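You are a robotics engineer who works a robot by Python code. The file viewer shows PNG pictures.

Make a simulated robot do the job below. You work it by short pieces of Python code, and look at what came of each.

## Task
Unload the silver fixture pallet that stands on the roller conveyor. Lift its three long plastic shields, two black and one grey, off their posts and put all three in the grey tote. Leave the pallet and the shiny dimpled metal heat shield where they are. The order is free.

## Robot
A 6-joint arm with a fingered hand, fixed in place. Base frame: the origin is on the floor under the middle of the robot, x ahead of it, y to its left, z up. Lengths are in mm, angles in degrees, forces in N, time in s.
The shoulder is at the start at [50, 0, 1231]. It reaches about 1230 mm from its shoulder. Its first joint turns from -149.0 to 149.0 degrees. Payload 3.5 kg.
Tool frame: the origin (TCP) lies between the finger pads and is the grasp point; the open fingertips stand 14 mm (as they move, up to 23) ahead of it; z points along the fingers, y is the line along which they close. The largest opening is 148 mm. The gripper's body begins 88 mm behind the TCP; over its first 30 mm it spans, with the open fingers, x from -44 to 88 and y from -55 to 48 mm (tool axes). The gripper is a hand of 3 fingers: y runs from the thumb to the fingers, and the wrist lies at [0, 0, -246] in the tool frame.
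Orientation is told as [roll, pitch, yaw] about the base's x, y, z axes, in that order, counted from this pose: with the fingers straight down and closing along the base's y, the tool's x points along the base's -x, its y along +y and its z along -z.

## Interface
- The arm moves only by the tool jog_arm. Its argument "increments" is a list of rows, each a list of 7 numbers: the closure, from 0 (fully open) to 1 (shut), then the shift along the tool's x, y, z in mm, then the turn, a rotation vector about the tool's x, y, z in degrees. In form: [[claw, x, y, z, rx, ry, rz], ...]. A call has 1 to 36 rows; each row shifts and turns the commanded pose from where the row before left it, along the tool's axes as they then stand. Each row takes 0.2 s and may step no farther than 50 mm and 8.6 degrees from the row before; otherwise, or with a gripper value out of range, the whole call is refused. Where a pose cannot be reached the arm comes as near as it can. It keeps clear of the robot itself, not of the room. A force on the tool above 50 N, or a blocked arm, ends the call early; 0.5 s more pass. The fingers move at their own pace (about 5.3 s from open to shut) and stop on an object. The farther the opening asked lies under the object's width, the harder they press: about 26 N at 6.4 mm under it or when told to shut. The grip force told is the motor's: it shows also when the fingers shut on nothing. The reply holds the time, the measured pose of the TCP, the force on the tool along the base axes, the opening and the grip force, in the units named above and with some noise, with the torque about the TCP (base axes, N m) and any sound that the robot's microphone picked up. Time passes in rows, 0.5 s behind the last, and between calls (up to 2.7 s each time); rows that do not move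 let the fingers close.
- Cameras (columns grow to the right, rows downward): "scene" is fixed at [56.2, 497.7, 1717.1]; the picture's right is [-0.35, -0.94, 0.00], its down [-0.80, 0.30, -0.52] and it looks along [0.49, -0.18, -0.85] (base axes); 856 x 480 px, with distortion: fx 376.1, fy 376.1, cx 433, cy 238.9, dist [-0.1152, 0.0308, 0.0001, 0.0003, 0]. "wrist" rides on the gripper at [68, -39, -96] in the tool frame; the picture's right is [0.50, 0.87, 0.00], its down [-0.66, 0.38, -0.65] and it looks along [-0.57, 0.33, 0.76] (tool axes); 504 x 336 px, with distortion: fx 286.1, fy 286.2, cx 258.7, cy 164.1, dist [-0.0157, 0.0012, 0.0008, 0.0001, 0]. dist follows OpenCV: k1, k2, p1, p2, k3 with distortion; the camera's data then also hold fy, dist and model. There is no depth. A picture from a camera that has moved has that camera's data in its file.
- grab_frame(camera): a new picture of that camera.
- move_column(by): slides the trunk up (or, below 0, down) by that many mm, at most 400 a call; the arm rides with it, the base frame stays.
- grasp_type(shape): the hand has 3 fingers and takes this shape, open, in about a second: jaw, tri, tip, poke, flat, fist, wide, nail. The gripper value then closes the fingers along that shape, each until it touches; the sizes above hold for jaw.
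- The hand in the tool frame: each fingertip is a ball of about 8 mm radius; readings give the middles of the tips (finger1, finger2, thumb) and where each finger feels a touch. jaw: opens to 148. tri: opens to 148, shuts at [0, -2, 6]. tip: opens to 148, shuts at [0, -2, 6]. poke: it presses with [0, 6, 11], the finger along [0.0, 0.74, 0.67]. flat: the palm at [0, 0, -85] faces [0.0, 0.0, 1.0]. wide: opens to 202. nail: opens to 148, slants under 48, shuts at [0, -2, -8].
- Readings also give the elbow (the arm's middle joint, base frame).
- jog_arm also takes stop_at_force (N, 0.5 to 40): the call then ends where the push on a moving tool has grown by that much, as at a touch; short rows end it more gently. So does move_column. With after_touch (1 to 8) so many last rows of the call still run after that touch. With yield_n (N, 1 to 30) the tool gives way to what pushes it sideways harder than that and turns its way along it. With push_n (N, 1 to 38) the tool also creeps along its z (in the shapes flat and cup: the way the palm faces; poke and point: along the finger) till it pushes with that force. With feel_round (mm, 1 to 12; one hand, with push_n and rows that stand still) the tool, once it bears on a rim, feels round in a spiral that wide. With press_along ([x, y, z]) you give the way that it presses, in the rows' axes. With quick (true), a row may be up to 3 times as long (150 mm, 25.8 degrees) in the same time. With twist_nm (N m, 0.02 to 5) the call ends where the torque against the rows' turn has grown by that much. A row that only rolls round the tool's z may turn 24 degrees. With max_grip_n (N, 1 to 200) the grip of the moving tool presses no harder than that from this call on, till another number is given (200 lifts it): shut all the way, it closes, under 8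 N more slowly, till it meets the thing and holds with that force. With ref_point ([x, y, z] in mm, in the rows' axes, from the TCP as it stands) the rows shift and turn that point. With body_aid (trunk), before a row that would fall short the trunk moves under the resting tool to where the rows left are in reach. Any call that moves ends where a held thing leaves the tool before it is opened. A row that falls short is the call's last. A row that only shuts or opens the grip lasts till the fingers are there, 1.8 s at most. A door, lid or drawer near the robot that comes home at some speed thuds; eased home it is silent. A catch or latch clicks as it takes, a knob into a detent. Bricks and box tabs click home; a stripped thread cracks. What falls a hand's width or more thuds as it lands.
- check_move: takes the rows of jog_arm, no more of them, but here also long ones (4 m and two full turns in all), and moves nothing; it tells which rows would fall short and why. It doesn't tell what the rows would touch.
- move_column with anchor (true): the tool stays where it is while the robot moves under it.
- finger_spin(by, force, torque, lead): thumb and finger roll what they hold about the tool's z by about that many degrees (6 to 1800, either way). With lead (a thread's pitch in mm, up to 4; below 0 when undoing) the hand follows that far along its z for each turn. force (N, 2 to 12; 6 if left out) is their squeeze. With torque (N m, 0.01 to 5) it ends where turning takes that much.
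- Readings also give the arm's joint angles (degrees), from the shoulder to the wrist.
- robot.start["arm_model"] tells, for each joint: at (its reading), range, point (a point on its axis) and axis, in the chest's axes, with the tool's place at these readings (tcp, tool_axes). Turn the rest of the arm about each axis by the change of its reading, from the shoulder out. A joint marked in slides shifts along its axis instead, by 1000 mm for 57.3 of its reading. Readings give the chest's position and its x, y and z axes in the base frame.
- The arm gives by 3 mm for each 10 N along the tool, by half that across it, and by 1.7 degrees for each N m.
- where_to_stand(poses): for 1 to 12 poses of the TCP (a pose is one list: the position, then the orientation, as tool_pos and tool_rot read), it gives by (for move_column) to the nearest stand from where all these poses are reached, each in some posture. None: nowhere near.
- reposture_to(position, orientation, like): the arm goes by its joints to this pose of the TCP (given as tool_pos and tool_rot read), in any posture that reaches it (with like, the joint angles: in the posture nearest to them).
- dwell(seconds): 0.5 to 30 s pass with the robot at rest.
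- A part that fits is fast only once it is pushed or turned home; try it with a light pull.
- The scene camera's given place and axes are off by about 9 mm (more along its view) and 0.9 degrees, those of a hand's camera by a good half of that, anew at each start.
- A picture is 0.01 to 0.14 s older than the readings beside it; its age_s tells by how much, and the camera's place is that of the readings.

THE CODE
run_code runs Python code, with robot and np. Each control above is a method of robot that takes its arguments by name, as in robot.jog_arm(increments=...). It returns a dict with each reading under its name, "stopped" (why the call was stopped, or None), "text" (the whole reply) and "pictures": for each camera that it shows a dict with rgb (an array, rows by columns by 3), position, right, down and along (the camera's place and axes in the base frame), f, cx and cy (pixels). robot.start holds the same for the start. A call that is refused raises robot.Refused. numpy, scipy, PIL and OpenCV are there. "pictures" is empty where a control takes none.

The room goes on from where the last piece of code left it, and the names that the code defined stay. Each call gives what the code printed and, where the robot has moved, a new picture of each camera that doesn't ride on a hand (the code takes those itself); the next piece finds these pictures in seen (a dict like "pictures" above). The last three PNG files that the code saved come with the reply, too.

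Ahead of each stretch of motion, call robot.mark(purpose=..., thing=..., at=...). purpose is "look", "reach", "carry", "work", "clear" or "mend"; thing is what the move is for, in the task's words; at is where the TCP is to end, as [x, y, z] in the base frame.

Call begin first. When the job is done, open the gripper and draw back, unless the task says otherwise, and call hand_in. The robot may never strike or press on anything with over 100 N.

Request:
begin()

```text
The code runs in /workdir/runs/start0.
time_s: 0.0
tool_pos: [884.1, -8.4, 984.8]
tool_rot: [0.0, 0.0, -0.1]
wrist_force: [-0.1, 0.8, -0.4]
ft_torque: [0.01, 0.01, 0.01]
opening: 147.8
gripper_force: 0.0
shape: jaw
fingertips: [[70.4, 41.2, 6.1], [-71.0, 40.4, 5.6], [-0.1, -81.5, 6.2]]
joint angles: [0.5, 0.0, 10.0, 12.5, 0.0, -90.0, -90.5]
elbow: [786.0, -9.4, 1231.2]
trunk travel left (down, up): [-746.0, 224.0]
chest position: [-0.3, 0.7, 1231.0]
chest axes: [[1.0, 0.0, 0.0], [0.0, 1.0, 0.0], [0.0, 0.0, 1.0]]
at 0 s; pictures: scene
```

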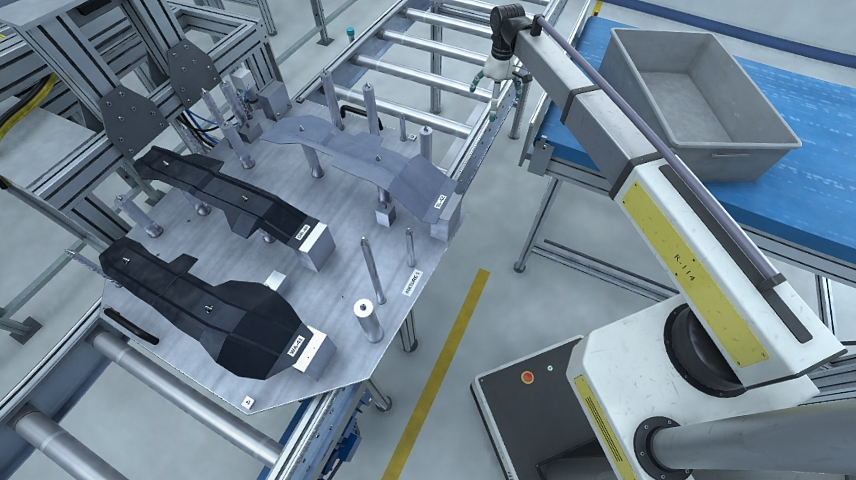

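```python
import numpy as np, cv2
from PIL import Image
print({k:v for k,v in robot.start.items() if k not in('pictures',)})
p=robot.start['pictures']['scene']
print({k:v for k,v in p.items() if k!='rgb'})
fr=[robot.grab_frame(camera='scene')['pictures']['scene'] for i in range(6)]
S0=np.mean([f['rgb'].astype(float) for f in fr],0).astype(np.uint8)
sc0=fr[0]
def crop(img,x0,y0,x1,y1,s,name):
    Image.fromarray(img[y0:y1,x0:x1]).resize(((x1-x0)*s,(y1-y0)*s),Image.BICUBIC).save(name)
crop(S0,60,40,500,430,3,'a.png')
crop(S0,500,0,856,260,4,'b.png')
w=robot.grab_frame(camera='wrist')['pictures']['wrist']
print({k:v for k,v in w.items() if k!='rgb'})
crop(w['rgb'],0,0,504,336,2,'c.png')
```

```text
{'stopped': None, 'text': 'time_s: 0.0\ntool_pos: [884.1, -8.4, 984.8]\ntool_rot: [0.0, 0.0, -0.1]\nwrist_force: [-0.1, 0.8, -0.4]\nft_torque: [0.01, 0.01, 0.01]\nopening: 147.8\ngripper_force: 0.0\nshape: jaw\nfingertips: [[70.4, 41.2, 6.1], [-71.0, 40.4, 5.6], [-0.1, -81.5, 6.2]]\njoint angles: [0.5, 0.0, 10.0, 12.5, 0.0, -90.0, -90.5]\nelbow: [786.0, -9.4, 1231.2]\ntrunk travel left (down, up): [-746.0, 224.0]\nchest position: [-0.3, 0.7, 1231.0]\nchest axes: [[1.0, 0.0, 0.0], [0.0, 1.0, 0.0], [0.0, 0.0, 1.0]]', 'time_s': 0.0, 'tool_pos': [884.1, -8.4, 984.8], 'tool_rot': [0.0, 0.0, -0.1], 'wrist_force': [-0.1, 0.8, -0.4], 'ft_torque': [0.01, 0.01, 0.01], 'opening': 147.8, 'gripper_force': 0.0, 'shape': 'jaw', 'fingertips': [[70.4, 41.2, 6.1], [-71.0, 40.4, 5.6], [-0.1, -81.5, 6.2]], 'joint angles': [0.5, 0.0, 10.0, 12.5, 0.0, -90.0, -90.5], 'elbow': [786.0, -9.4, 1231.2], 'trunk travel left (down, up)': [-746.0, 224.0], 'chest position': [-0.3, 0.7, 1231.0], 'chest axes': [[1.0, 0.0, 0.0], [0.0, 1.0, 0.0], [0.0, 0.0, 1.0]], 'arm_model': {'at': [0.54, 0.0, 10.05, 12.51, 0.0,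 -90.0, -90.54], 'range': [[-147.0, 147.0], [0.0, 0.0], [0.0, 16.0], [0.0, 16.0], [-164.0, 164.0], [-115.0, 115.0], [-172.0, 172.0]], 'point': [[50.0, -0.1, -109.9], [50.0, -0.1, 0.1], [545.3, -4.7, 0.1], [783.6, -6.9, 0.1], [783.6, -6.9, 0.1], [883.6, -7.9, 0.1], [883.6, -7.9, -64.9]], 'axis': [[0.0, 0.0, -1.0], [0.0, 0.0, 0.0], [1.0, -0.0093, 0.0], [1.0, -0.0093, 0.0], [1.0, -0.0093, 0.0], [-0.0093, -1.0, 0.0], [0.0, 0.0, -1.0]], 'slides': [False, False, True, True, False, False, False], 'tcp': [883.6, -7.9, -245.6], 'tool_axes': [[-1.0, 0.0, 0.0], [0.0, 1.0, 0.0], [0.0, 0.0, -1.0]]}}
{'position': array([  56.2,  497.7, 1717.1]), 'right': array([-0.3454, -0.9385,  0.    ]), 'down': array([-0.8018,  0.2951, -0.5196]), 'along': array([ 0.4876, -0.1795, -0.8544]), 'f': 376.1, 'cx': 433.0, 'cy': 238.9, 'fy': 376.1, 'dist': array([-1.152e-01,  3.080e-02,  1.000e-04,  3.000e-04,  0.000e+00]), 'model': 'radial', 'age_s': 0.026}
{'position': array([ 817.2,  -46.6, 1081.9]), 'right': array([-5.006e-01,  8.657e-01,  1.000e-04]), 'down': array([0.6558, 0.3791, 0.6529]), 'along': array([ 0.5651,  0.3269, -0.7574]), 'f': 286.1, 'cx': 258.7, 'cy': 164.1, 'fy': 286.2, 'dist': array([-0.0157,  0.0012,  0.0008,  0.0001,  0.    ]), 'model': 'radial', 'age_s': 0.034}
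at 0 s; pictures: a.png, b.png, c.png
```

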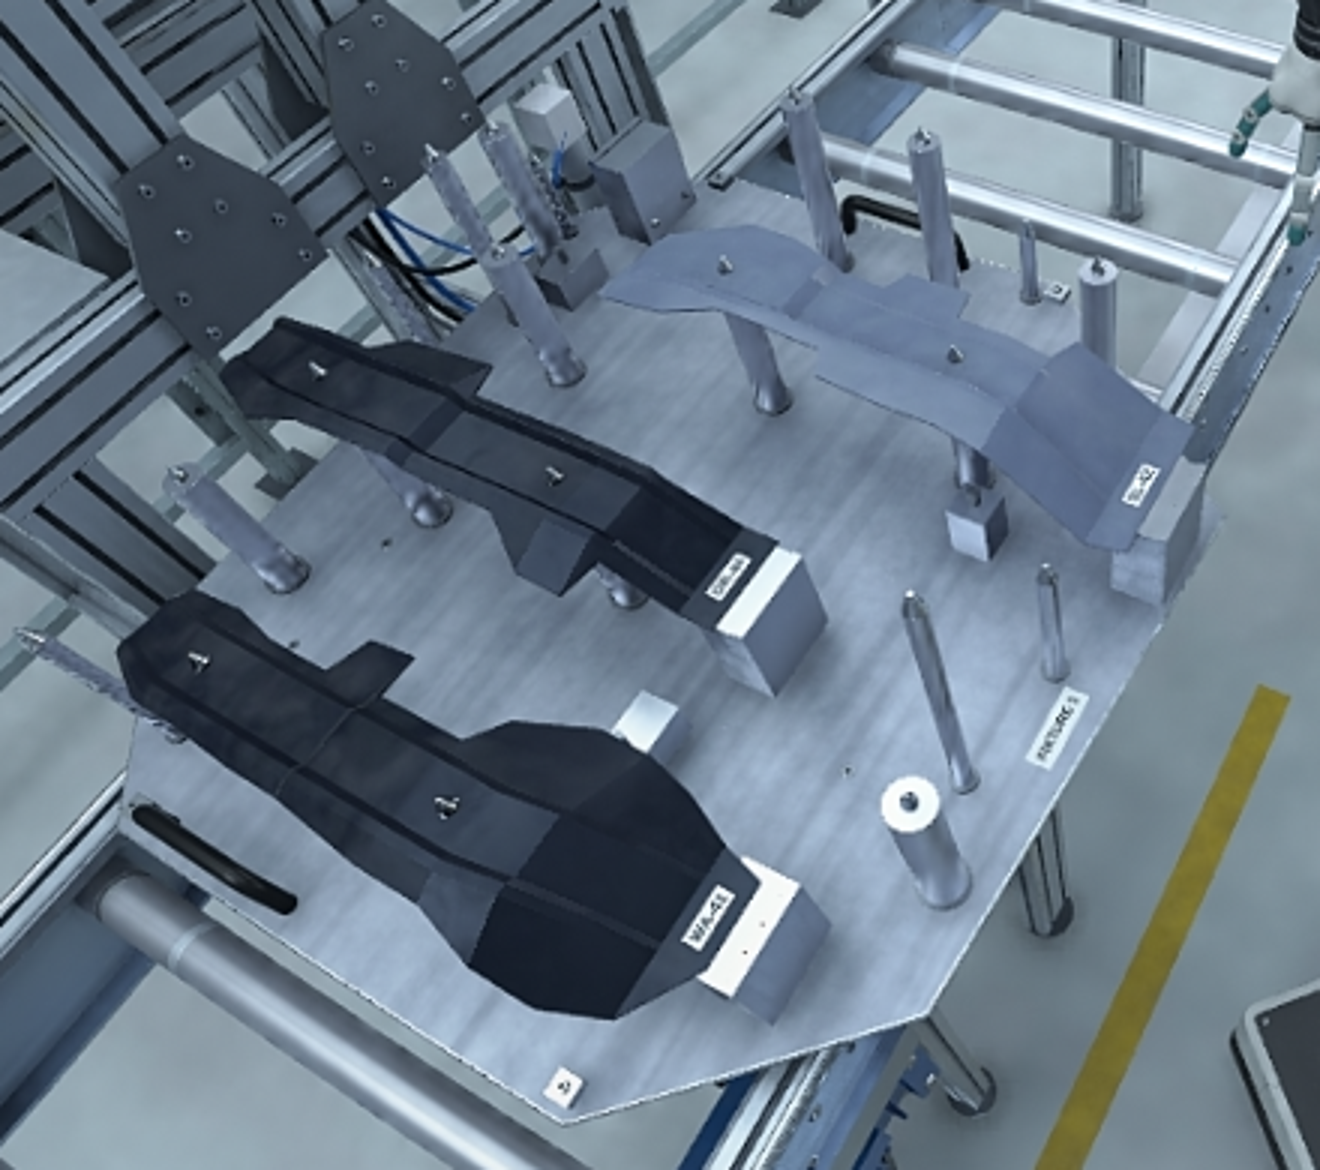

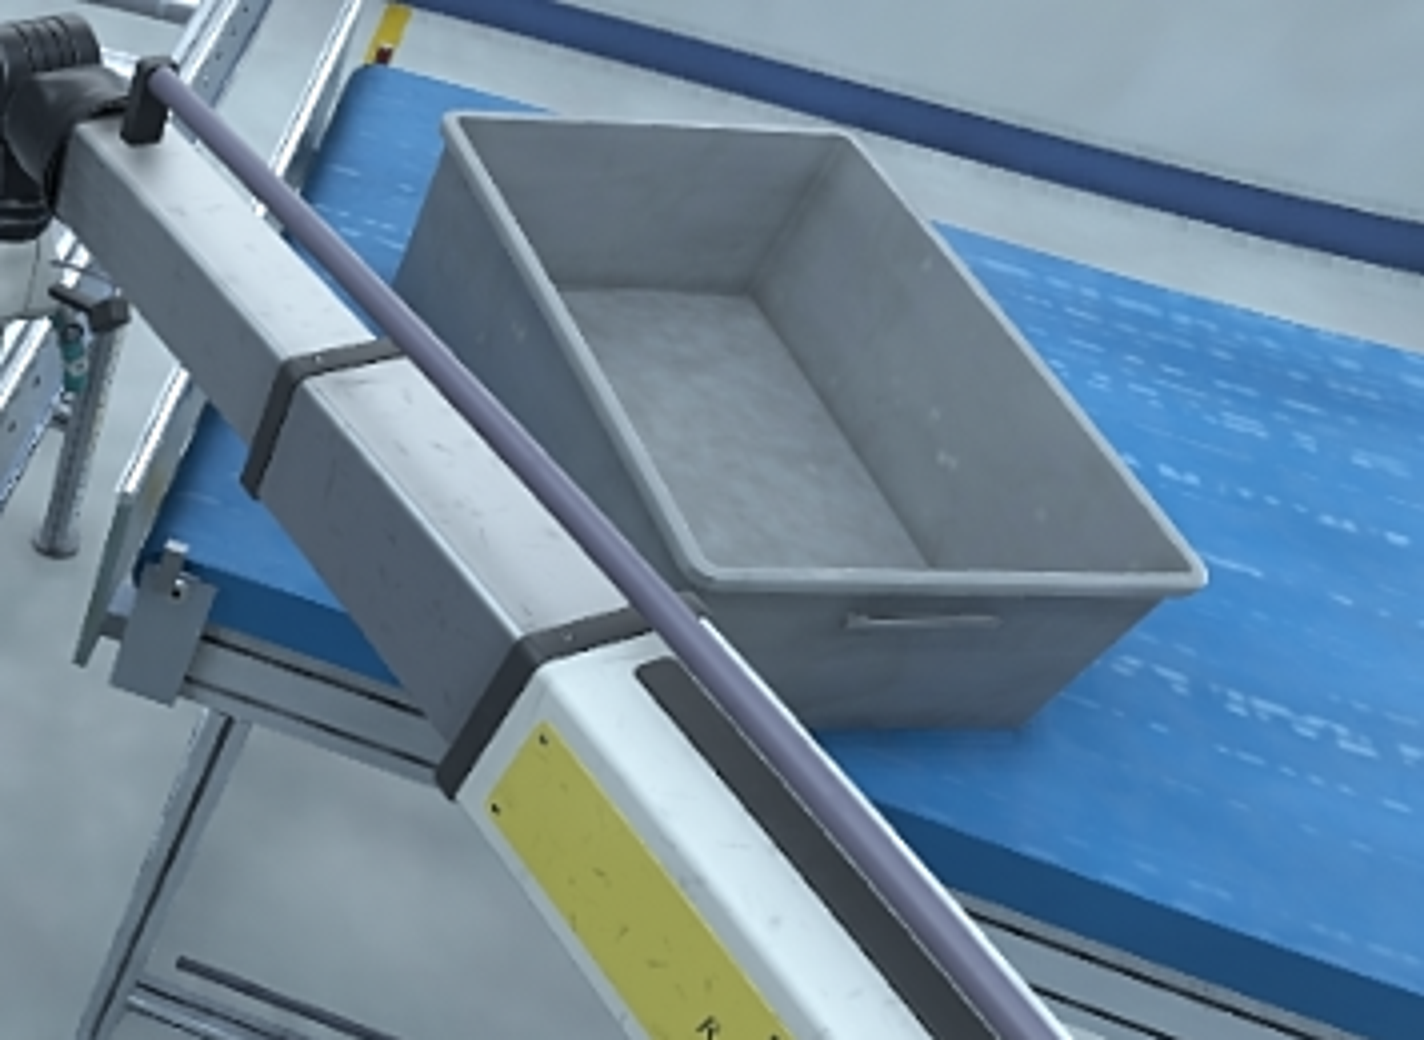

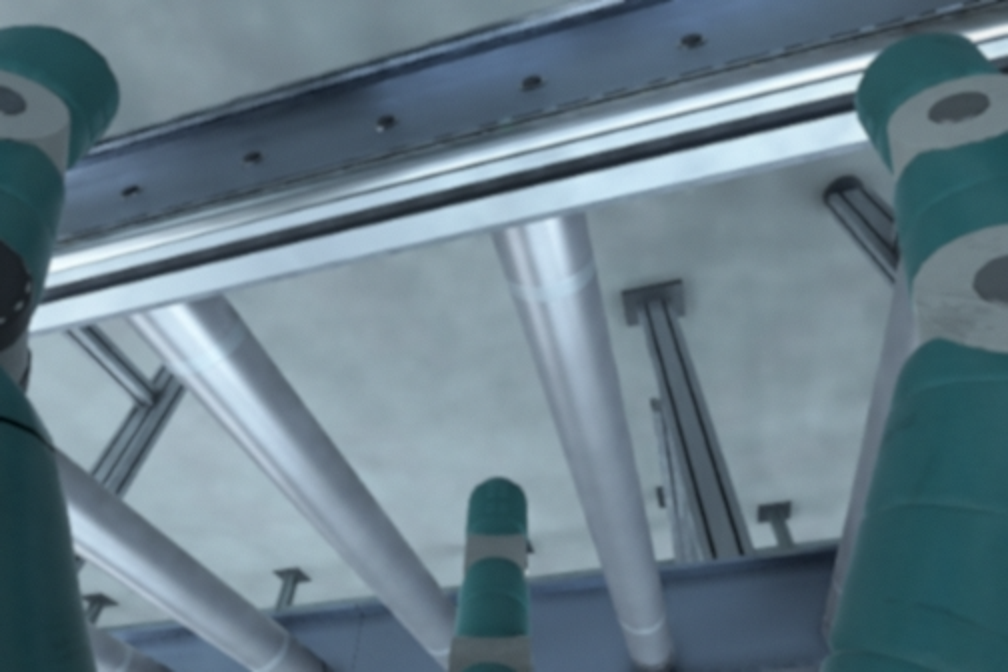

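```python
fr=[robot.grab_frame(camera='scene')['pictures']['scene'] for i in range(10)]
S0=np.mean([f['rgb'].astype(float) for f in fr],0).astype(np.uint8)
def gam(img,g=0.6): return (255*(img/255.)**g).astype(np.uint8)
def ray(cam,u,v):
    K=np.array([[cam['f'],0,cam['cx']],[0,cam['fy'],cam['cy']],[0,0,1]])
    x,y=cv2.undistortPointsIter(np.array([[[u,v]]],float),K,np.array(cam['dist']),None,None,(3,100,1e-10))[0,0]
    d=cam['right']*x+cam['down']*y+cam['along']
    return np.array(cam['position']),d/np.linalg.norm(d)
def onz(cam,u,v,z):
    o,d=ray(cam,u,v); return o+d*(z-o[2])/d[2]
def proj(cam,P):
    P=np.atleast_2d(np.array(P,float))-cam['position']
    Q=np.stack([P@cam['right'],P@cam['down'],P@cam['along']],1)
    K=np.array([[cam['f'],0,cam['cx']],[0,cam['fy'],cam['cy']],[0,0,1]])
    return cv2.projectPoints(Q,np.zeros(3),np.zeros(3),K,np.array(cam['dist']))[0][:,0]
def tri(obs):
    A=np.zeros((3,3));b=np.zeros(3);R=[]
    for c,u,v in obs:
        o,d=ray(c,u,v);M=np.eye(3)-np.outer(d,d);A+=M;b+=M@o;R.append((o,M))
    P=np.linalg.solve(A,b)
    return P.round(1),[round(float(np.linalg.norm(M@(P-o))),1) for o,M in R]
def gcrop(img,x0,y0,x1,y1,s,name,step=20):
    im=np.array(Image.fromarray(img[y0:y1,x0:x1]).resize(((x1-x0)*s,(y1-y0)*s),Image.BICUBIC)).copy()
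    for x in range((x0//step+1)*step,x1,step):
        X=int((x-x0+.5)*s); cv2.line(im,(X,0),(X,8),(255,255,0),1); cv2.putText(im,str(x),(X-12,20),0,0.4,(255,255,0),1)
        for y in range((y0//step+1)*step,y1,step):
            cv2.circle(im,(X,int((y-y0+.5)*s)),1,(255,80,0),-1)
    for y in range((y0//step+1)*step,y1,step):
        Y=int((y-y0+.5)*s); cv2.line(im,(0,Y),(8,Y),(255,255,0),1); cv2.putText(im,str(y),(10,Y+4),0,0.4,(255,255,0),1)
    Image.fromarray(im).save(name)
gcrop(S0,240,60,480,250,6,'a.png')
gcrop(gam(S0),110,60,350,280,6,'b.png')
gcrop(gam(S0),60,210,350,420,5,'c.png')
np.set_printoptions(suppress=True,precision=2)
for nm,uv in dict(foot1=(411,347),foot2=(384,404),foot3=(519,268),foot4=(513,137),foot5=(435,110)).items(): print(nm,onz(sc0,*uv,0))
```

```text
foot1 [526.41 432.15   0.  ]
foot2 [329.48 621.62   0.  ]
foot3 [ 719.47 -217.09    0.  ]
foot4 [1584.32 -619.1     0.  ]
foot5 [2003.8  -233.75    0.  ]
at 0 s; pictures: a.png, b.png, c.png
```

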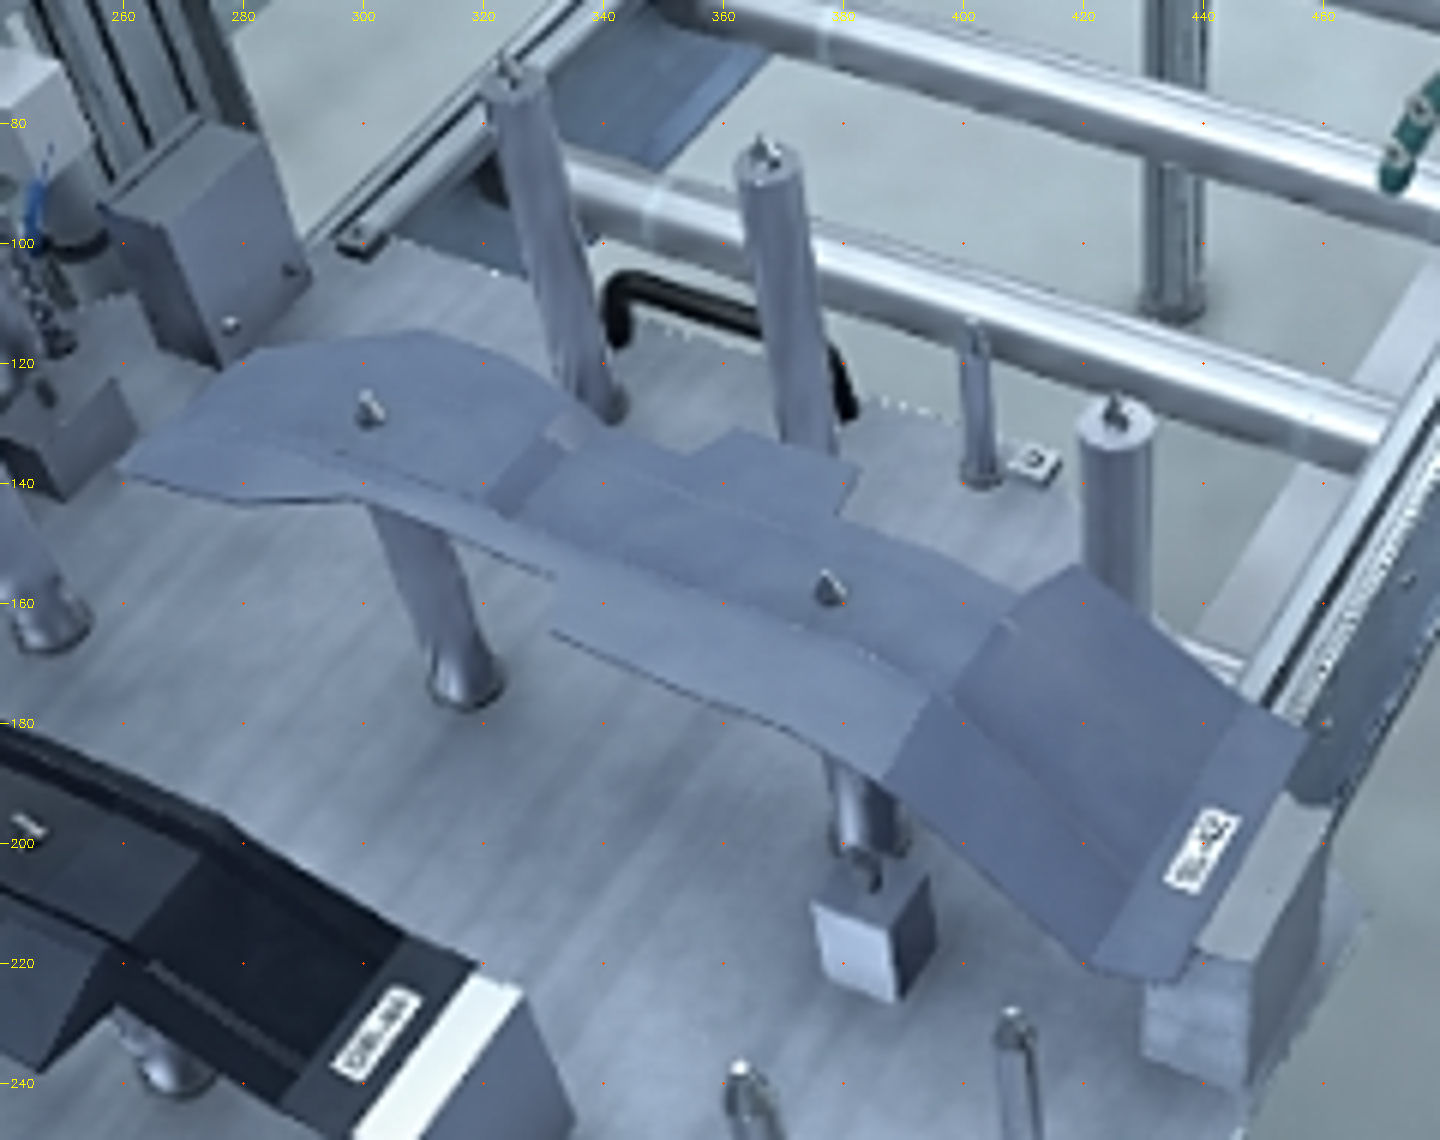

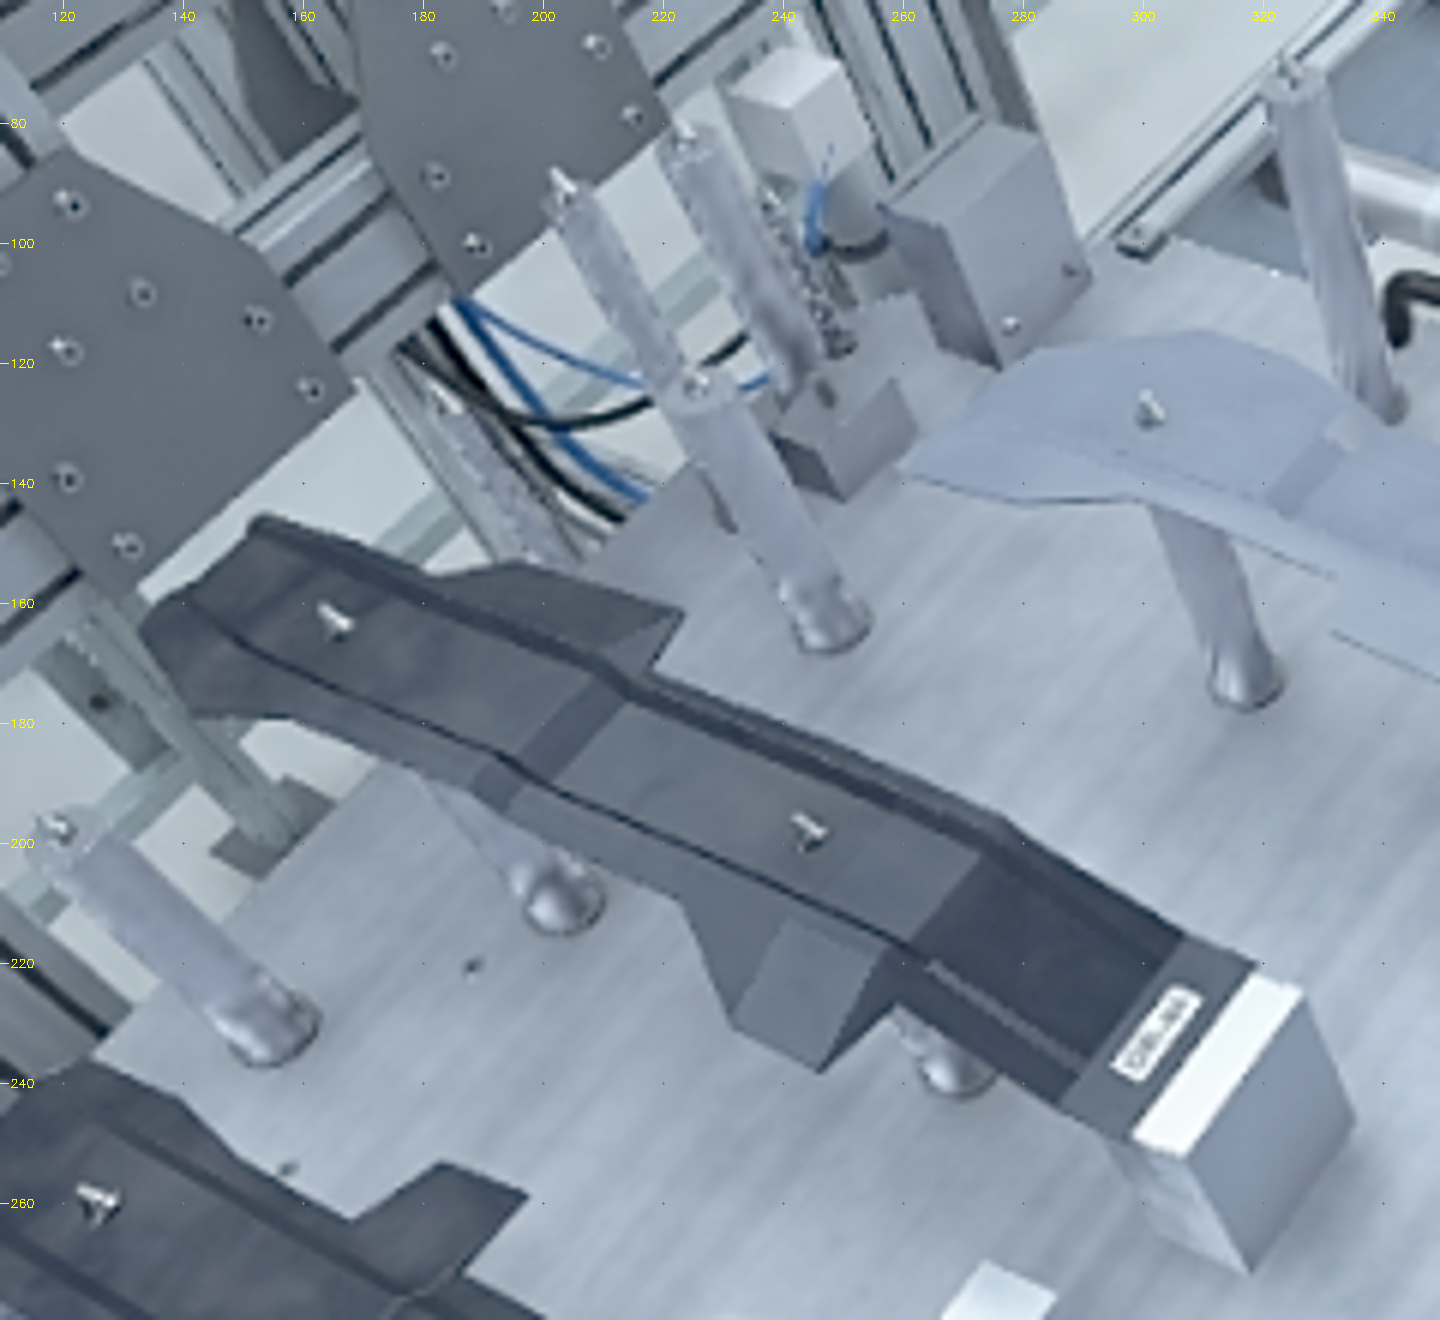

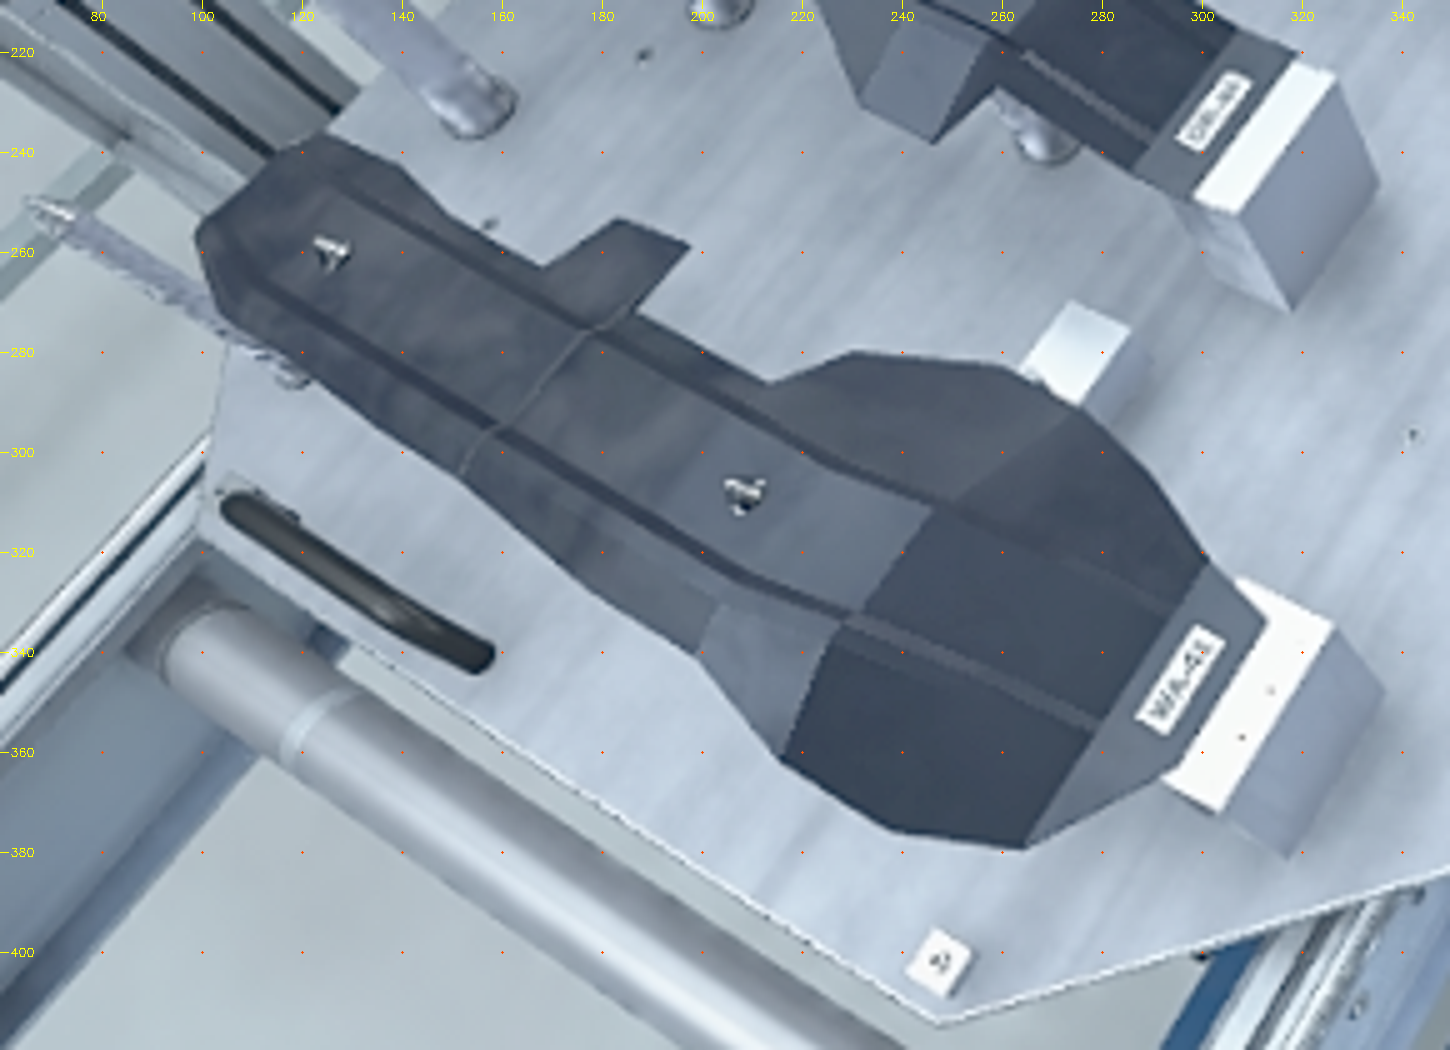

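```python
w0=w
print(tri([(sc0,457,131),(w0,275,142)]))
print(tri([(sc0,347.5,94),(w0,322,315)]))
print(tri([(sc0,435,110),(w0,326,151)]), onz(w0,326,151,0))
from scipy.spatial.transform import Rotation as Rot
R0=np.diag([-1.,1,-1])
def Rtool(rpy): return Rot.from_euler('xyz',rpy,degrees=True).as_matrix()@R0
st=robot.start
for t in st['fingertips']:
    P=np.array(st['tool_pos'])+Rtool(st['tool_rot'])@t
    print(P,proj(sc0,P),proj(w0,P))
gcrop(S0,440,0,580,150,8,'a.png',10)
# top view rectification
def topview(cam,img,z,x0,x1,y0,y1,s,name=None,step=100):
    xs=np.arange(x1,x0,-s); ys=np.arange(y1,y0,-s)
    X,Y=np.meshgrid(xs,ys,indexing='ij')
    P=np.stack([X.ravel(),Y.ravel(),np.full(X.size,z)],1)-cam['position']
    d=P@cam['along']; x=P@cam['right']/d; y=P@cam['down']/d
    k=cam['dist']; r2=x*x+y*y; f=1+k[0]*r2+k[1]*r2*r2
    u=cam['f']*(x*f+2*k[2]*x*y+k[3]*(r2+2*x*x))+cam['cx']; v=cam['fy']*(y*f+k[2]*(r2+2*y*y)+2*k[3]*x*y)+cam['cy']
    u[d<=0]=-10
    im=cv2.remap(img,u.reshape(X.shape).astype(np.float32),v.reshape(X.shape).astype(np.float32),cv2.INTER_CUBIC)
    for gx in range(int(np.ceil(x0/step))*step,x1,step):
        r=int((x1-gx)/s); cv2.putText(im,str(gx),(2,r),0,0.45,(255,255,0),1)
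        for gy in range(int(np.ceil(y0/step))*step,y1,step):
            cv2.circle(im,(int((y1-gy)/s),r),2,(255,60,0),-1)
    for gy in range(int(np.ceil(y0/step))*step,y1,step): cv2.putText(im,str(gy),(int((y1-gy)/s)-14,12),0,0.45,(255,255,0),1)
    if name: Image.fromarray(im).save(name)
    return im
topview(sc0,gam(S0,.75),850,-100,1500,-1000,1500,2,'b.png')
```

```text
(array([980.7,  71.8, 795.3]), [8.1, 8.1])
(array([1291.3,  388. ,  824.7]), [12.2, 12.2])
(array([973.7, 128.1, 860.7]), [38.8, 38.8]) [1390.44  658.81    0.  ]
[813.77  32.92 978.7 ] [[492.67 115.55]] [[454.23  54.79]]
[955.17  31.88 979.2 ] [[473.54  87.03]] [[256.9  247.94]]
[884.06 -89.9  978.6 ] [[518.6   92.77]] [[61.47 52.98]]
at 0 s; pictures: a.png, b.png
```

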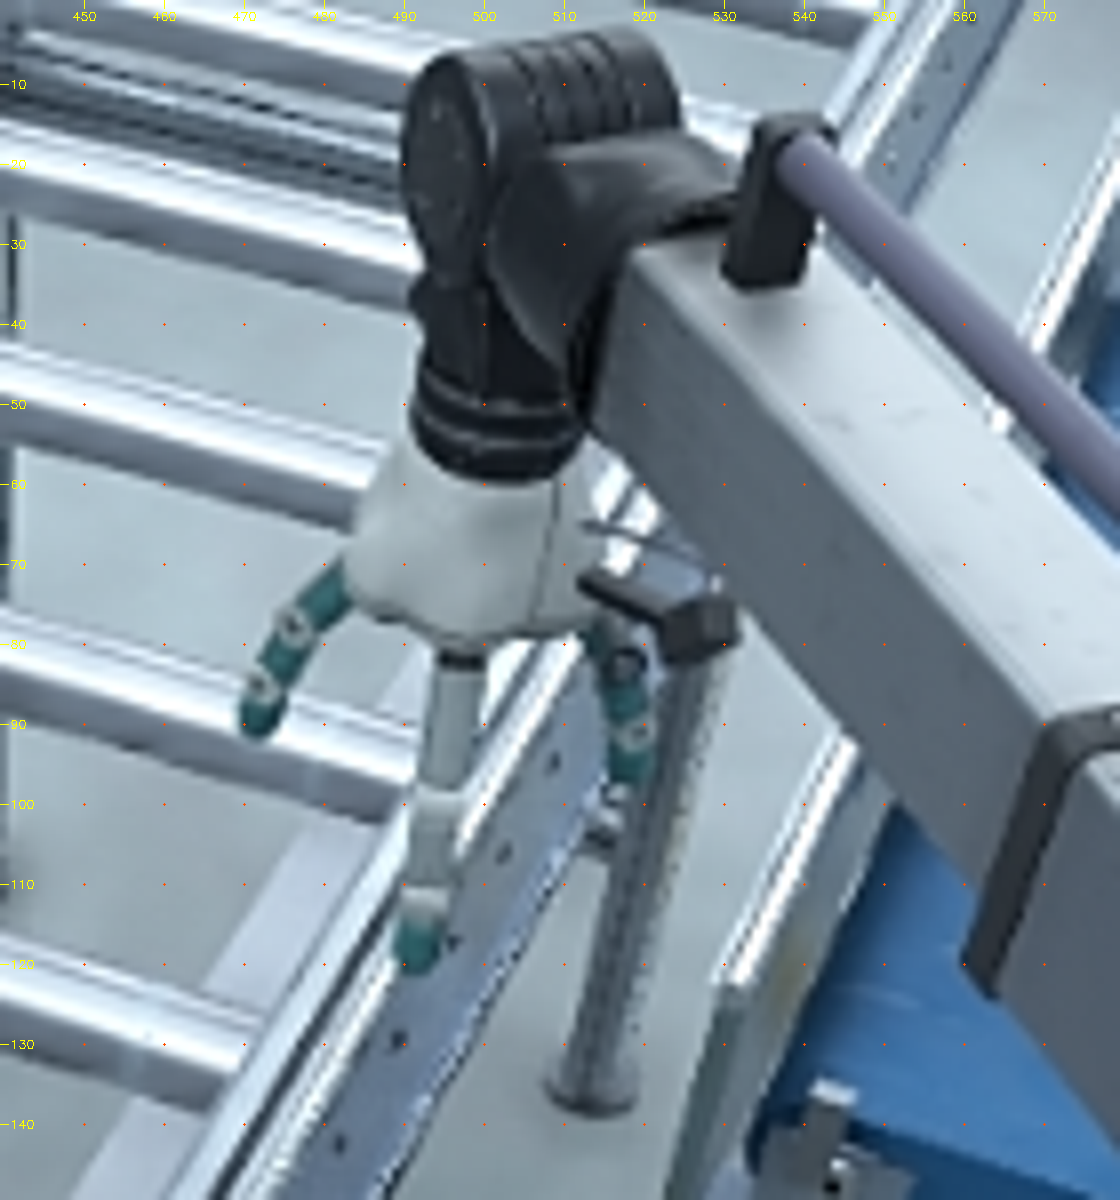

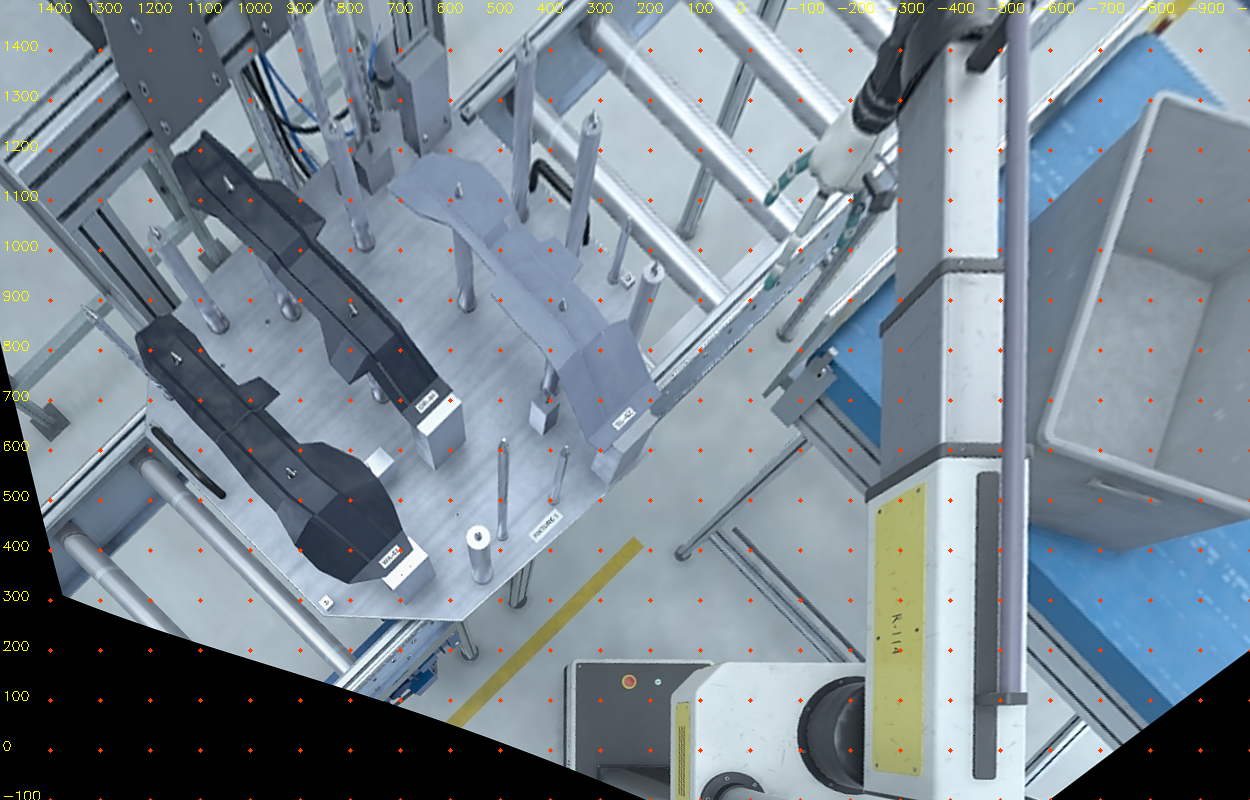

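```python
ws=[robot.grab_frame(camera='wrist') for i in range(8)]
def avgcam(rs,nm):
    ps=[r['pictures'][nm] for r in rs]; c=dict(ps[0])
    c['rgb']=np.mean([p['rgb'].astype(float) for p in ps],0).astype(np.uint8)
    for k in('position','right','down','along'): c[k]=np.mean([p[k] for p in ps],0)
    return c
for r in ws[:4]: print(r['text'], r['pictures']['wrist']['position'],r['pictures']['wrist']['along'])
w0=avgcam(ws,'wrist')
gcrop(w0['rgb'],0,0,504,336,3,'a.png',20)
sc=dict(sc0); sc['cx']=sc0['cx']-1.2; sc['cy']=sc0['cy']+2.6
def postheight(cam,base,top,zb):
    B=onz(cam,*base,zb); o,d=ray(cam,*top)
    t=(B[:2]-o[:2])@d[:2]/(d[:2]@d[:2]); P=o+t*d
    return B,P
for nm,b,t in [('gfar',(317,173.5),(301.5,129)),('gnear',(384.5,198.5),(378,158.5)),('mfar',(202.5,209.5),(166,164)),('mnear',(269,237),(244.5,199)),('e1',(154,231),(120,198)),('e2',(248,163.5),(226,124.5))]:
    print(nm,*postheight(sc,b,t,820))
print(tri([(sc,457,131),(w0,275,142)]))
print(tri([(sc,347.5,94),(w0,322,315)]))
for a,b in [((481.7,142.3),(346,20)),((489,129.3),(266,41)),((496,117.3),(193,61)),((502.5,106),(126.5,78.5)),((508.7,94.5),(65,95))]:
    print(tri([(sc,*a),(w0,*b)]))
topview(sc,gam(S0,.6),980,250,1200,150,1200,1,'b.png',50);
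```

```text
taken [ 817.2  -46.6 1081.9] [ 0.57  0.33 -0.76]
taken [ 817.2  -46.6 1081.9] [ 0.57  0.33 -0.76]
taken [ 817.2  -46.6 1081.9] [ 0.57  0.33 -0.76]
taken [ 817.2  -46.6 1081.9] [ 0.57  0.33 -0.76]
gfar [932.84 565.19 820.  ] [ 933.04  562.53 1005.08]
gnear [759.6  390.57 820.  ] [759.49 389.83 991.23]
mfar [920.84 932.98 820.  ] [ 922.1   930.45 1022.36]
mnear [744.09 743.31 820.  ] [744.88 741.06 996.18]
e1 [ 893.41 1085.11  820.  ] [ 895.71 1081.8   978.44]
e2 [1063.01  776.91  820.  ] [1063.13  776.46  988.24]
(array([976.5,  68.2, 807. ]), [5.6, 5.6])
(array([1288.7,  382.3,  831.1]), [7.6, 7.6])
(array([835.7,  37.2, 861.3]), [3.4, 3.4])
(array([875. ,  -6.2, 869.6]), [3.6, 3.6])
(array([909.8, -46.5, 880.7]), [3.3, 3.3])
(array([936.4, -81.1, 897.7]), [3.6, 3.6])
(array([ 942.8, -102.1,  933.4]), [4.7, 4.7])
at 0 s; pictures: a.png, b.png
```

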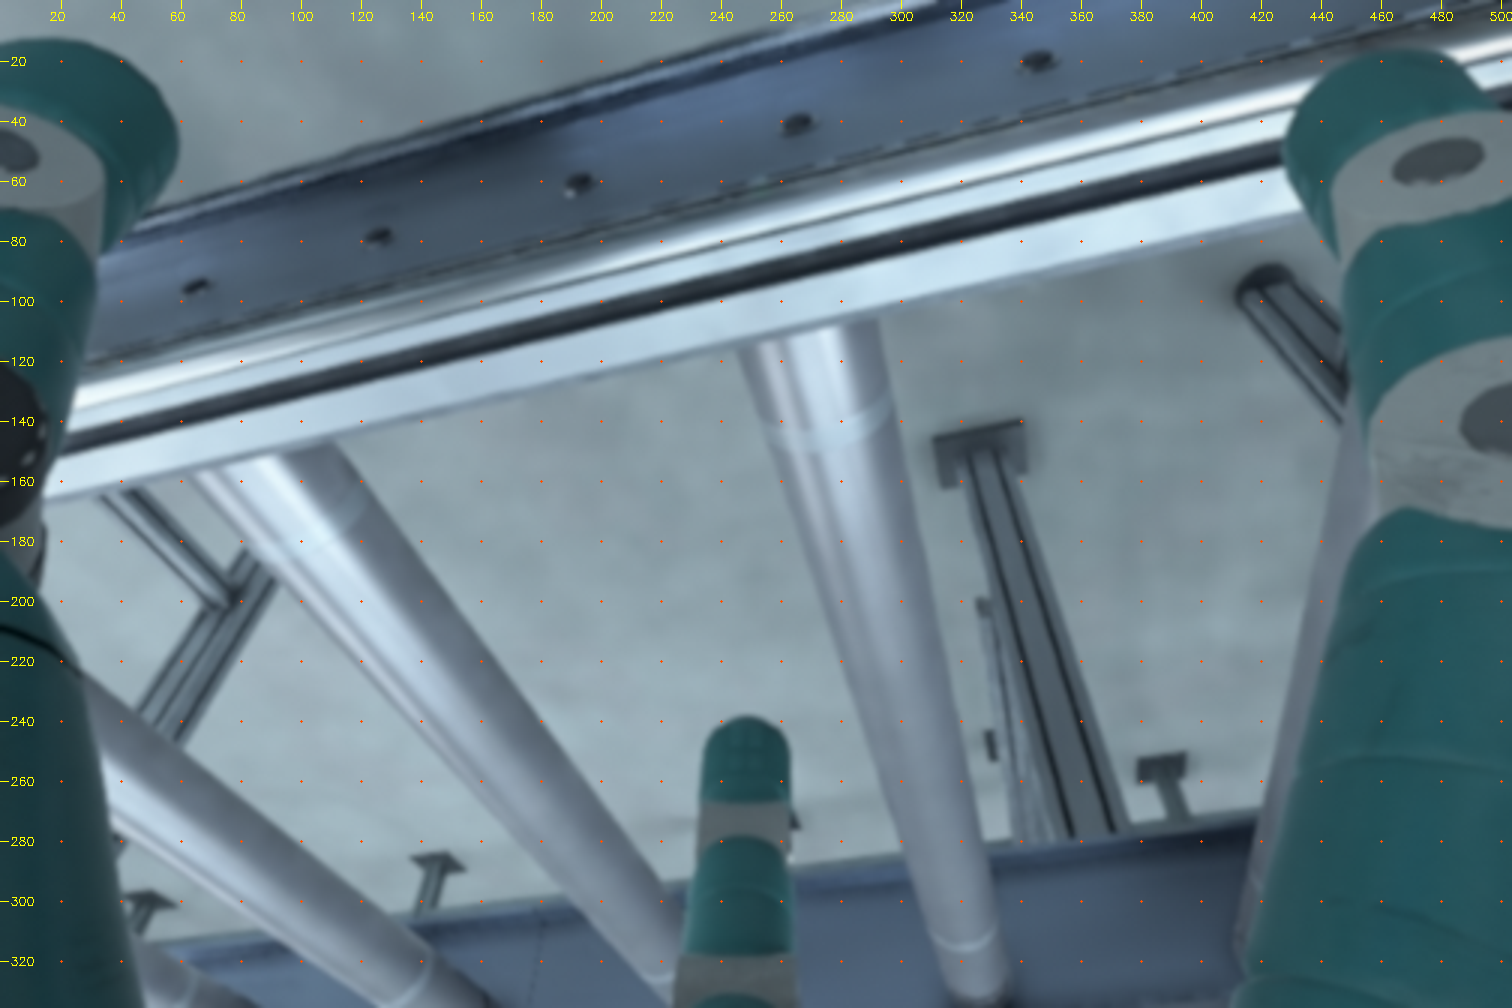

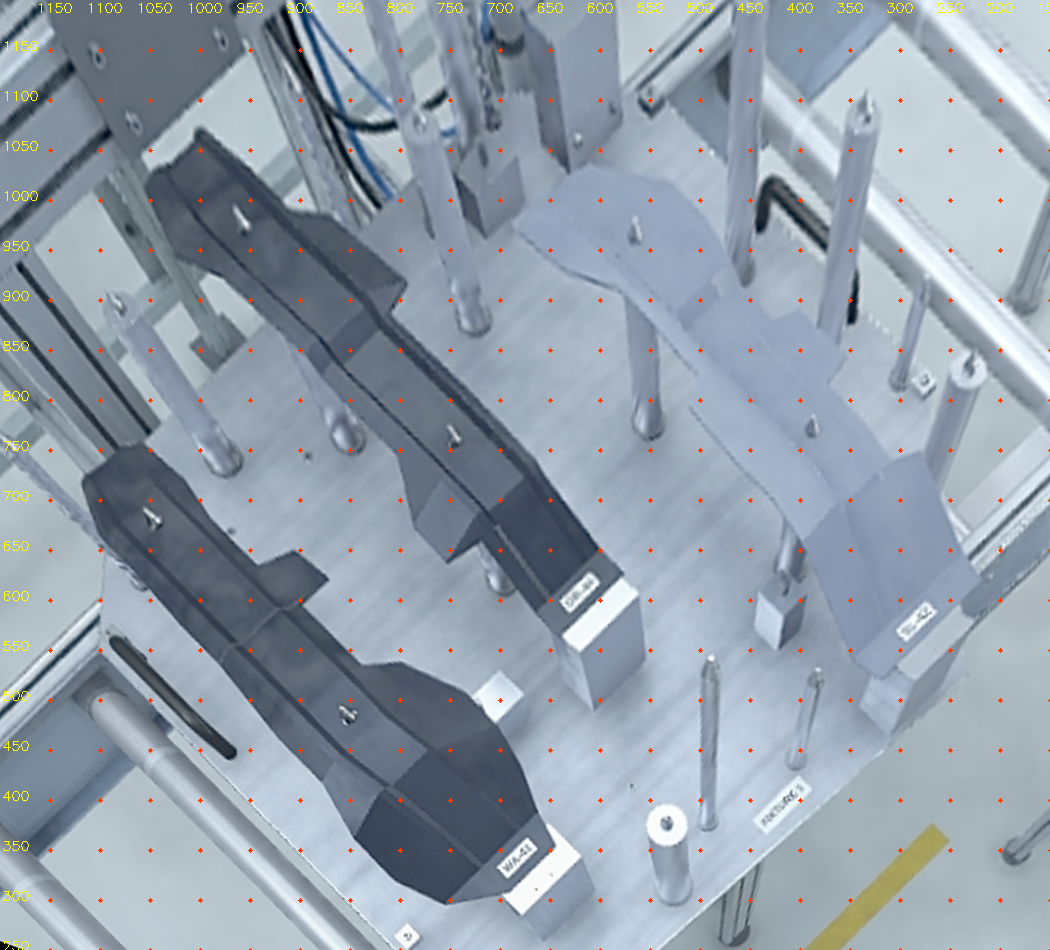

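```python
for nm,b,t in [('t1',(338,127),(323,68)),('t2',(374,143),(366,82)),('t3',(426,178),(425,125)),('t4',(381,301),(363,237)),('t5',(119,284),(65,250))]:
    print(nm,*postheight(sc,b,t,830))
print(robot.check_move(increments=[[0,0,0,-40,0,0,0]]*5)['text'])
print(robot.check_move(increments=[[0,0,0,40,0,0,0]]*8)['text'])
print(robot.where_to_stand(poses=[[790,420,1150,0,0,45]]))
print(robot.where_to_stand(poses=[[790,420,1150,0,0,45],[790,420,980,0,0,45]]))
print(robot.where_to_stand(poses=[[790,780,1000,0,0,45]]))
print('leg',*postheight(sc,(519,268),(556,180),0))
rim=[(611.2,28.7),(712.5,32.5),(802,144.5),(673.7,145)]
for z in (900,950,1000,1050):
    P=np.array([onz(sc,*p,z) for p in rim]); print(z,P[:,:2].round().tolist(),np.linalg.norm(P-np.roll(P,1,0),axis=1))
```

```text
t1 [1110.38  455.98  830.  ] [1110.35  455.13 1060.82]
t2 [988.72 359.34 830.  ] [ 987.75  353.06 1065.05]
t3 [784.03 248.87 830.  ] [ 784.02  248.85 1041.49]
t4 [441.53 492.81 830.  ] [ 441.48  490.37 1134.27]
t5 [ 733.03 1174.37  830.  ] [ 733.82 1173.58 1016.75]
would fall short: row 1, 2, 3, 4, 5 (row 1: the arm can't take that pose from this posture; short by 41.0 mm and 0.0 degrees; the last pose is in reach with the trunk moved by 200.0 mm; with body_aid the robot looks for a place from which the rows are in reach)
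fingertips at the last pose, as now bent (base frame): [[813.0, 33.0, 1179.0], [955.0, 33.0, 1179.0], [884.0, -90.0, 1179.0]]
would fall short: row 1, 2, 3, 4, 5, 6, 7, 8 (row 1: the arm can't take that pose from this posture; short by 39.0 mm and 0.0 degrees; no clear posture reaches the last pose from here; with body_aid the robot looks for a place from which the rows are in reach)
fingertips at the last pose, as now bent (base frame): [[813.0, 33.0, 659.0], [955.0, 33.0, 659.0], [884.0, -90.0, 659.0]]
{'stopped': None, 'text': 'by: None', 'by': None, 'pictures': {}}
{'stopped': None, 'text': 'by: None', 'by': None, 'pictures': {}}
{'stopped': None, 'text': 'by: None', 'by': None, 'pictures': {}}
leg [ 730.76 -229.78    0.  ] [ 731.64 -228.96  689.64]
900 [[1255.0, -758.0], [1108.0, -1209.0], [450.0, -989.0], [595.0, -528.0]] [698.92 474.48 693.68 483.06]
950 [[1181.0, -681.0], [1044.0, -1105.0], [426.0, -898.0], [562.0, -466.0]] [656.15 445.45 651.23 453.5 ]
1000 [[1108.0, -604.0], [979.0, -1000.0], [402.0, -807.0], [529.0, -403.0]] [613.38 416.41 608.78 423.94]
1050 [[1035.0, -528.0], [915.0, -896.0], [378.0, -716.0], [496.0, -340.0]] [570.61 387.38 566.34 394.38]
at 0 s; pictures: scene
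```

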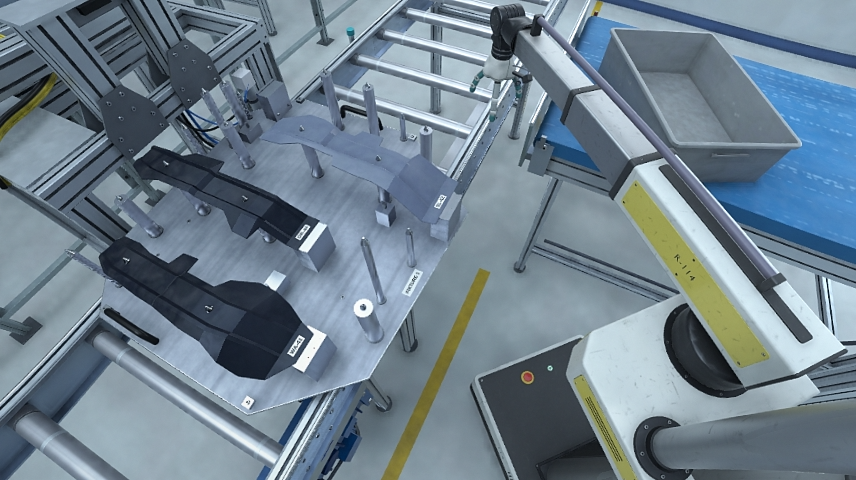

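```python
state={'pos':np.array(st['tool_pos']),'rot':np.array(st['tool_rot']),'c':0.0}
def upd(r,show=True):
    if 'tool_pos' in r:
        state['pos']=np.array(r['tool_pos']);state['rot']=np.array(r['tool_rot']);state['r']=r
    if show: print(r['text'],'\nSTOPPED:',r['stopped'])
    return r
def rows_from(poses,cs,p0=None,Rs=None):
    p=state['pos'].copy() if p0 is None else np.array(p0,float); R=Rtool(state['rot']) if Rs is None else Rs; rows=[]
    for (q,Q),c in zip(poses,cs):
        d=R.T@(q-p); rv=Rot.from_matrix(R.T@Q).as_rotvec(degrees=True)
        rows.append([float(c)]+[round(float(x),3) for x in d]+[round(float(x),3) for x in rv]); p,R=q,Q
    return rows
def prof(n,ramp=3):
    v=np.array([min(1,(i+1)/(ramp+1),(n-i)/(ramp+1)) for i in range(n)]); return np.cumsum(v)/v.sum()
SH=np.array([50.,0])
def path(p1,rot1,c=None,vmax=45,wmax=7,polar=True):
    p0=state['pos']; p1=np.array(p1,float); Ra=Rtool(state['rot']); Rb=rot1 if np.ndim(rot1)==2 else Rtool(rot1)
    rv=Rot.from_matrix(Rb@Ra.T).as_rotvec()
    a0=np.arctan2(*(p0[:2]-SH)[::-1]);a1=np.arctan2(*(p1[:2]-SH)[::-1]);r0=np.linalg.norm(p0[:2]-SH);r1=np.linalg.norm(p1[:2]-SH)
    c0=state['c']; c=c0 if c is None else c
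    for n in range(1,200):
        s=prof(n);poses=[]
        for t in s:
            if polar: a=a0+(a1-a0)*t;r=r0+(r1-r0)*t;q=np.array([SH[0]+r*np.cos(a),r*np.sin(a),p0[2]+(p1[2]-p0[2])*t])
            else: q=p0+(p1-p0)*t
            poses.append((q,Rot.from_rotvec(rv*t).as_matrix()@Ra))
        rows=rows_from(poses,c0+(c-c0)*s);A=np.array(rows)
        if np.linalg.norm(A[:,1:4],axis=1).max()<=vmax and np.linalg.norm(A[:,4:],axis=1).max()<=wmax: return rows
z=state['pos'][2]
for p,y in [([790,420,z],45),([790,420,z],-135),([740,720,z],45),([760,750,z],45),([520,880,z],45),([730,-670,z],-19)]:
    rows=path(p,[0,0,y]); print(p,y,len(rows),robot.check_move(increments=rows)['text'])
```

```text
[790, 420, np.float64(984.8)] 45 13 every row is in reach
fingertips at the last pose, as now bent (base frame): [[710.0, 399.0, 979.0], [810.0, 500.0, 979.0], [847.0, 363.0, 979.0]]
[790, 420, np.float64(984.8)] -135 23 every row is in reach
fingertips at the last pose, as now bent (base frame): [[868.0, 442.0, 979.0], [768.0, 341.0, 979.0], [731.0, 479.0, 979.0]]
[740, 720, np.float64(984.8)] 45 22 would fall short: row 16 (row 16: joint 3 at its end (1 is at the shoulder); short by 11.0 mm and 1.0 degrees; no clear posture reaches the last pose from here; with body_aid the robot looks for a place from which the rows are in reach)
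fingertips at the last pose, as now bent (base frame): [[660.0, 699.0, 979.0], [760.0, 800.0, 979.0], [797.0, 662.0, 979.0]]
[760, 750, np.float64(984.8)] 45 23 would fall short: row 16, 19, 20, 21, 22 (row 16: joint 3 at its end (1 is at the shoulder); short by 11.0 mm and 1.0 degrees; no clear posture reaches the last pose from here; with body_aid the robot looks for a place from which the rows are in reach)
fingertips at the last pose, as now bent (base frame): [[680.0, 729.0, 979.0], [780.0, 830.0, 979.0], [817.0, 693.0, 979.0]]
[520, 880, np.float64(984.8)] 45 28 would fall short: row 16 (row 16: the arm can't take that pose from this posture; short by 11.0 mm and 0.0 degrees; no clear posture reaches the last pose from here; with body_aid the robot looks for a place from which the rows are in reach)
fingertips at the last pose, as now bent (base frame): [[440.0, 859.0, 979.0], [540.0, 959.0, 979.0], [577.0, 822.0, 979.0]]
[730, -670, np.float64(984.8)] -19 20 would fall short: row 16 (row 16: joint 3 at its end (1 is at the shoulder); short by 11.0 mm and 0.0 degrees; another posture of the arm reaches the last pose; with body_aid the robot looks for a place from which the rows are in reach)
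fingertips at the last pose, as now bent (base frame): [[677.0, -608.0, 979.0], [811.0, -654.0, 979.0], [704.0, -747.0, 979.0]]
at 0 s; pictures: scene
```

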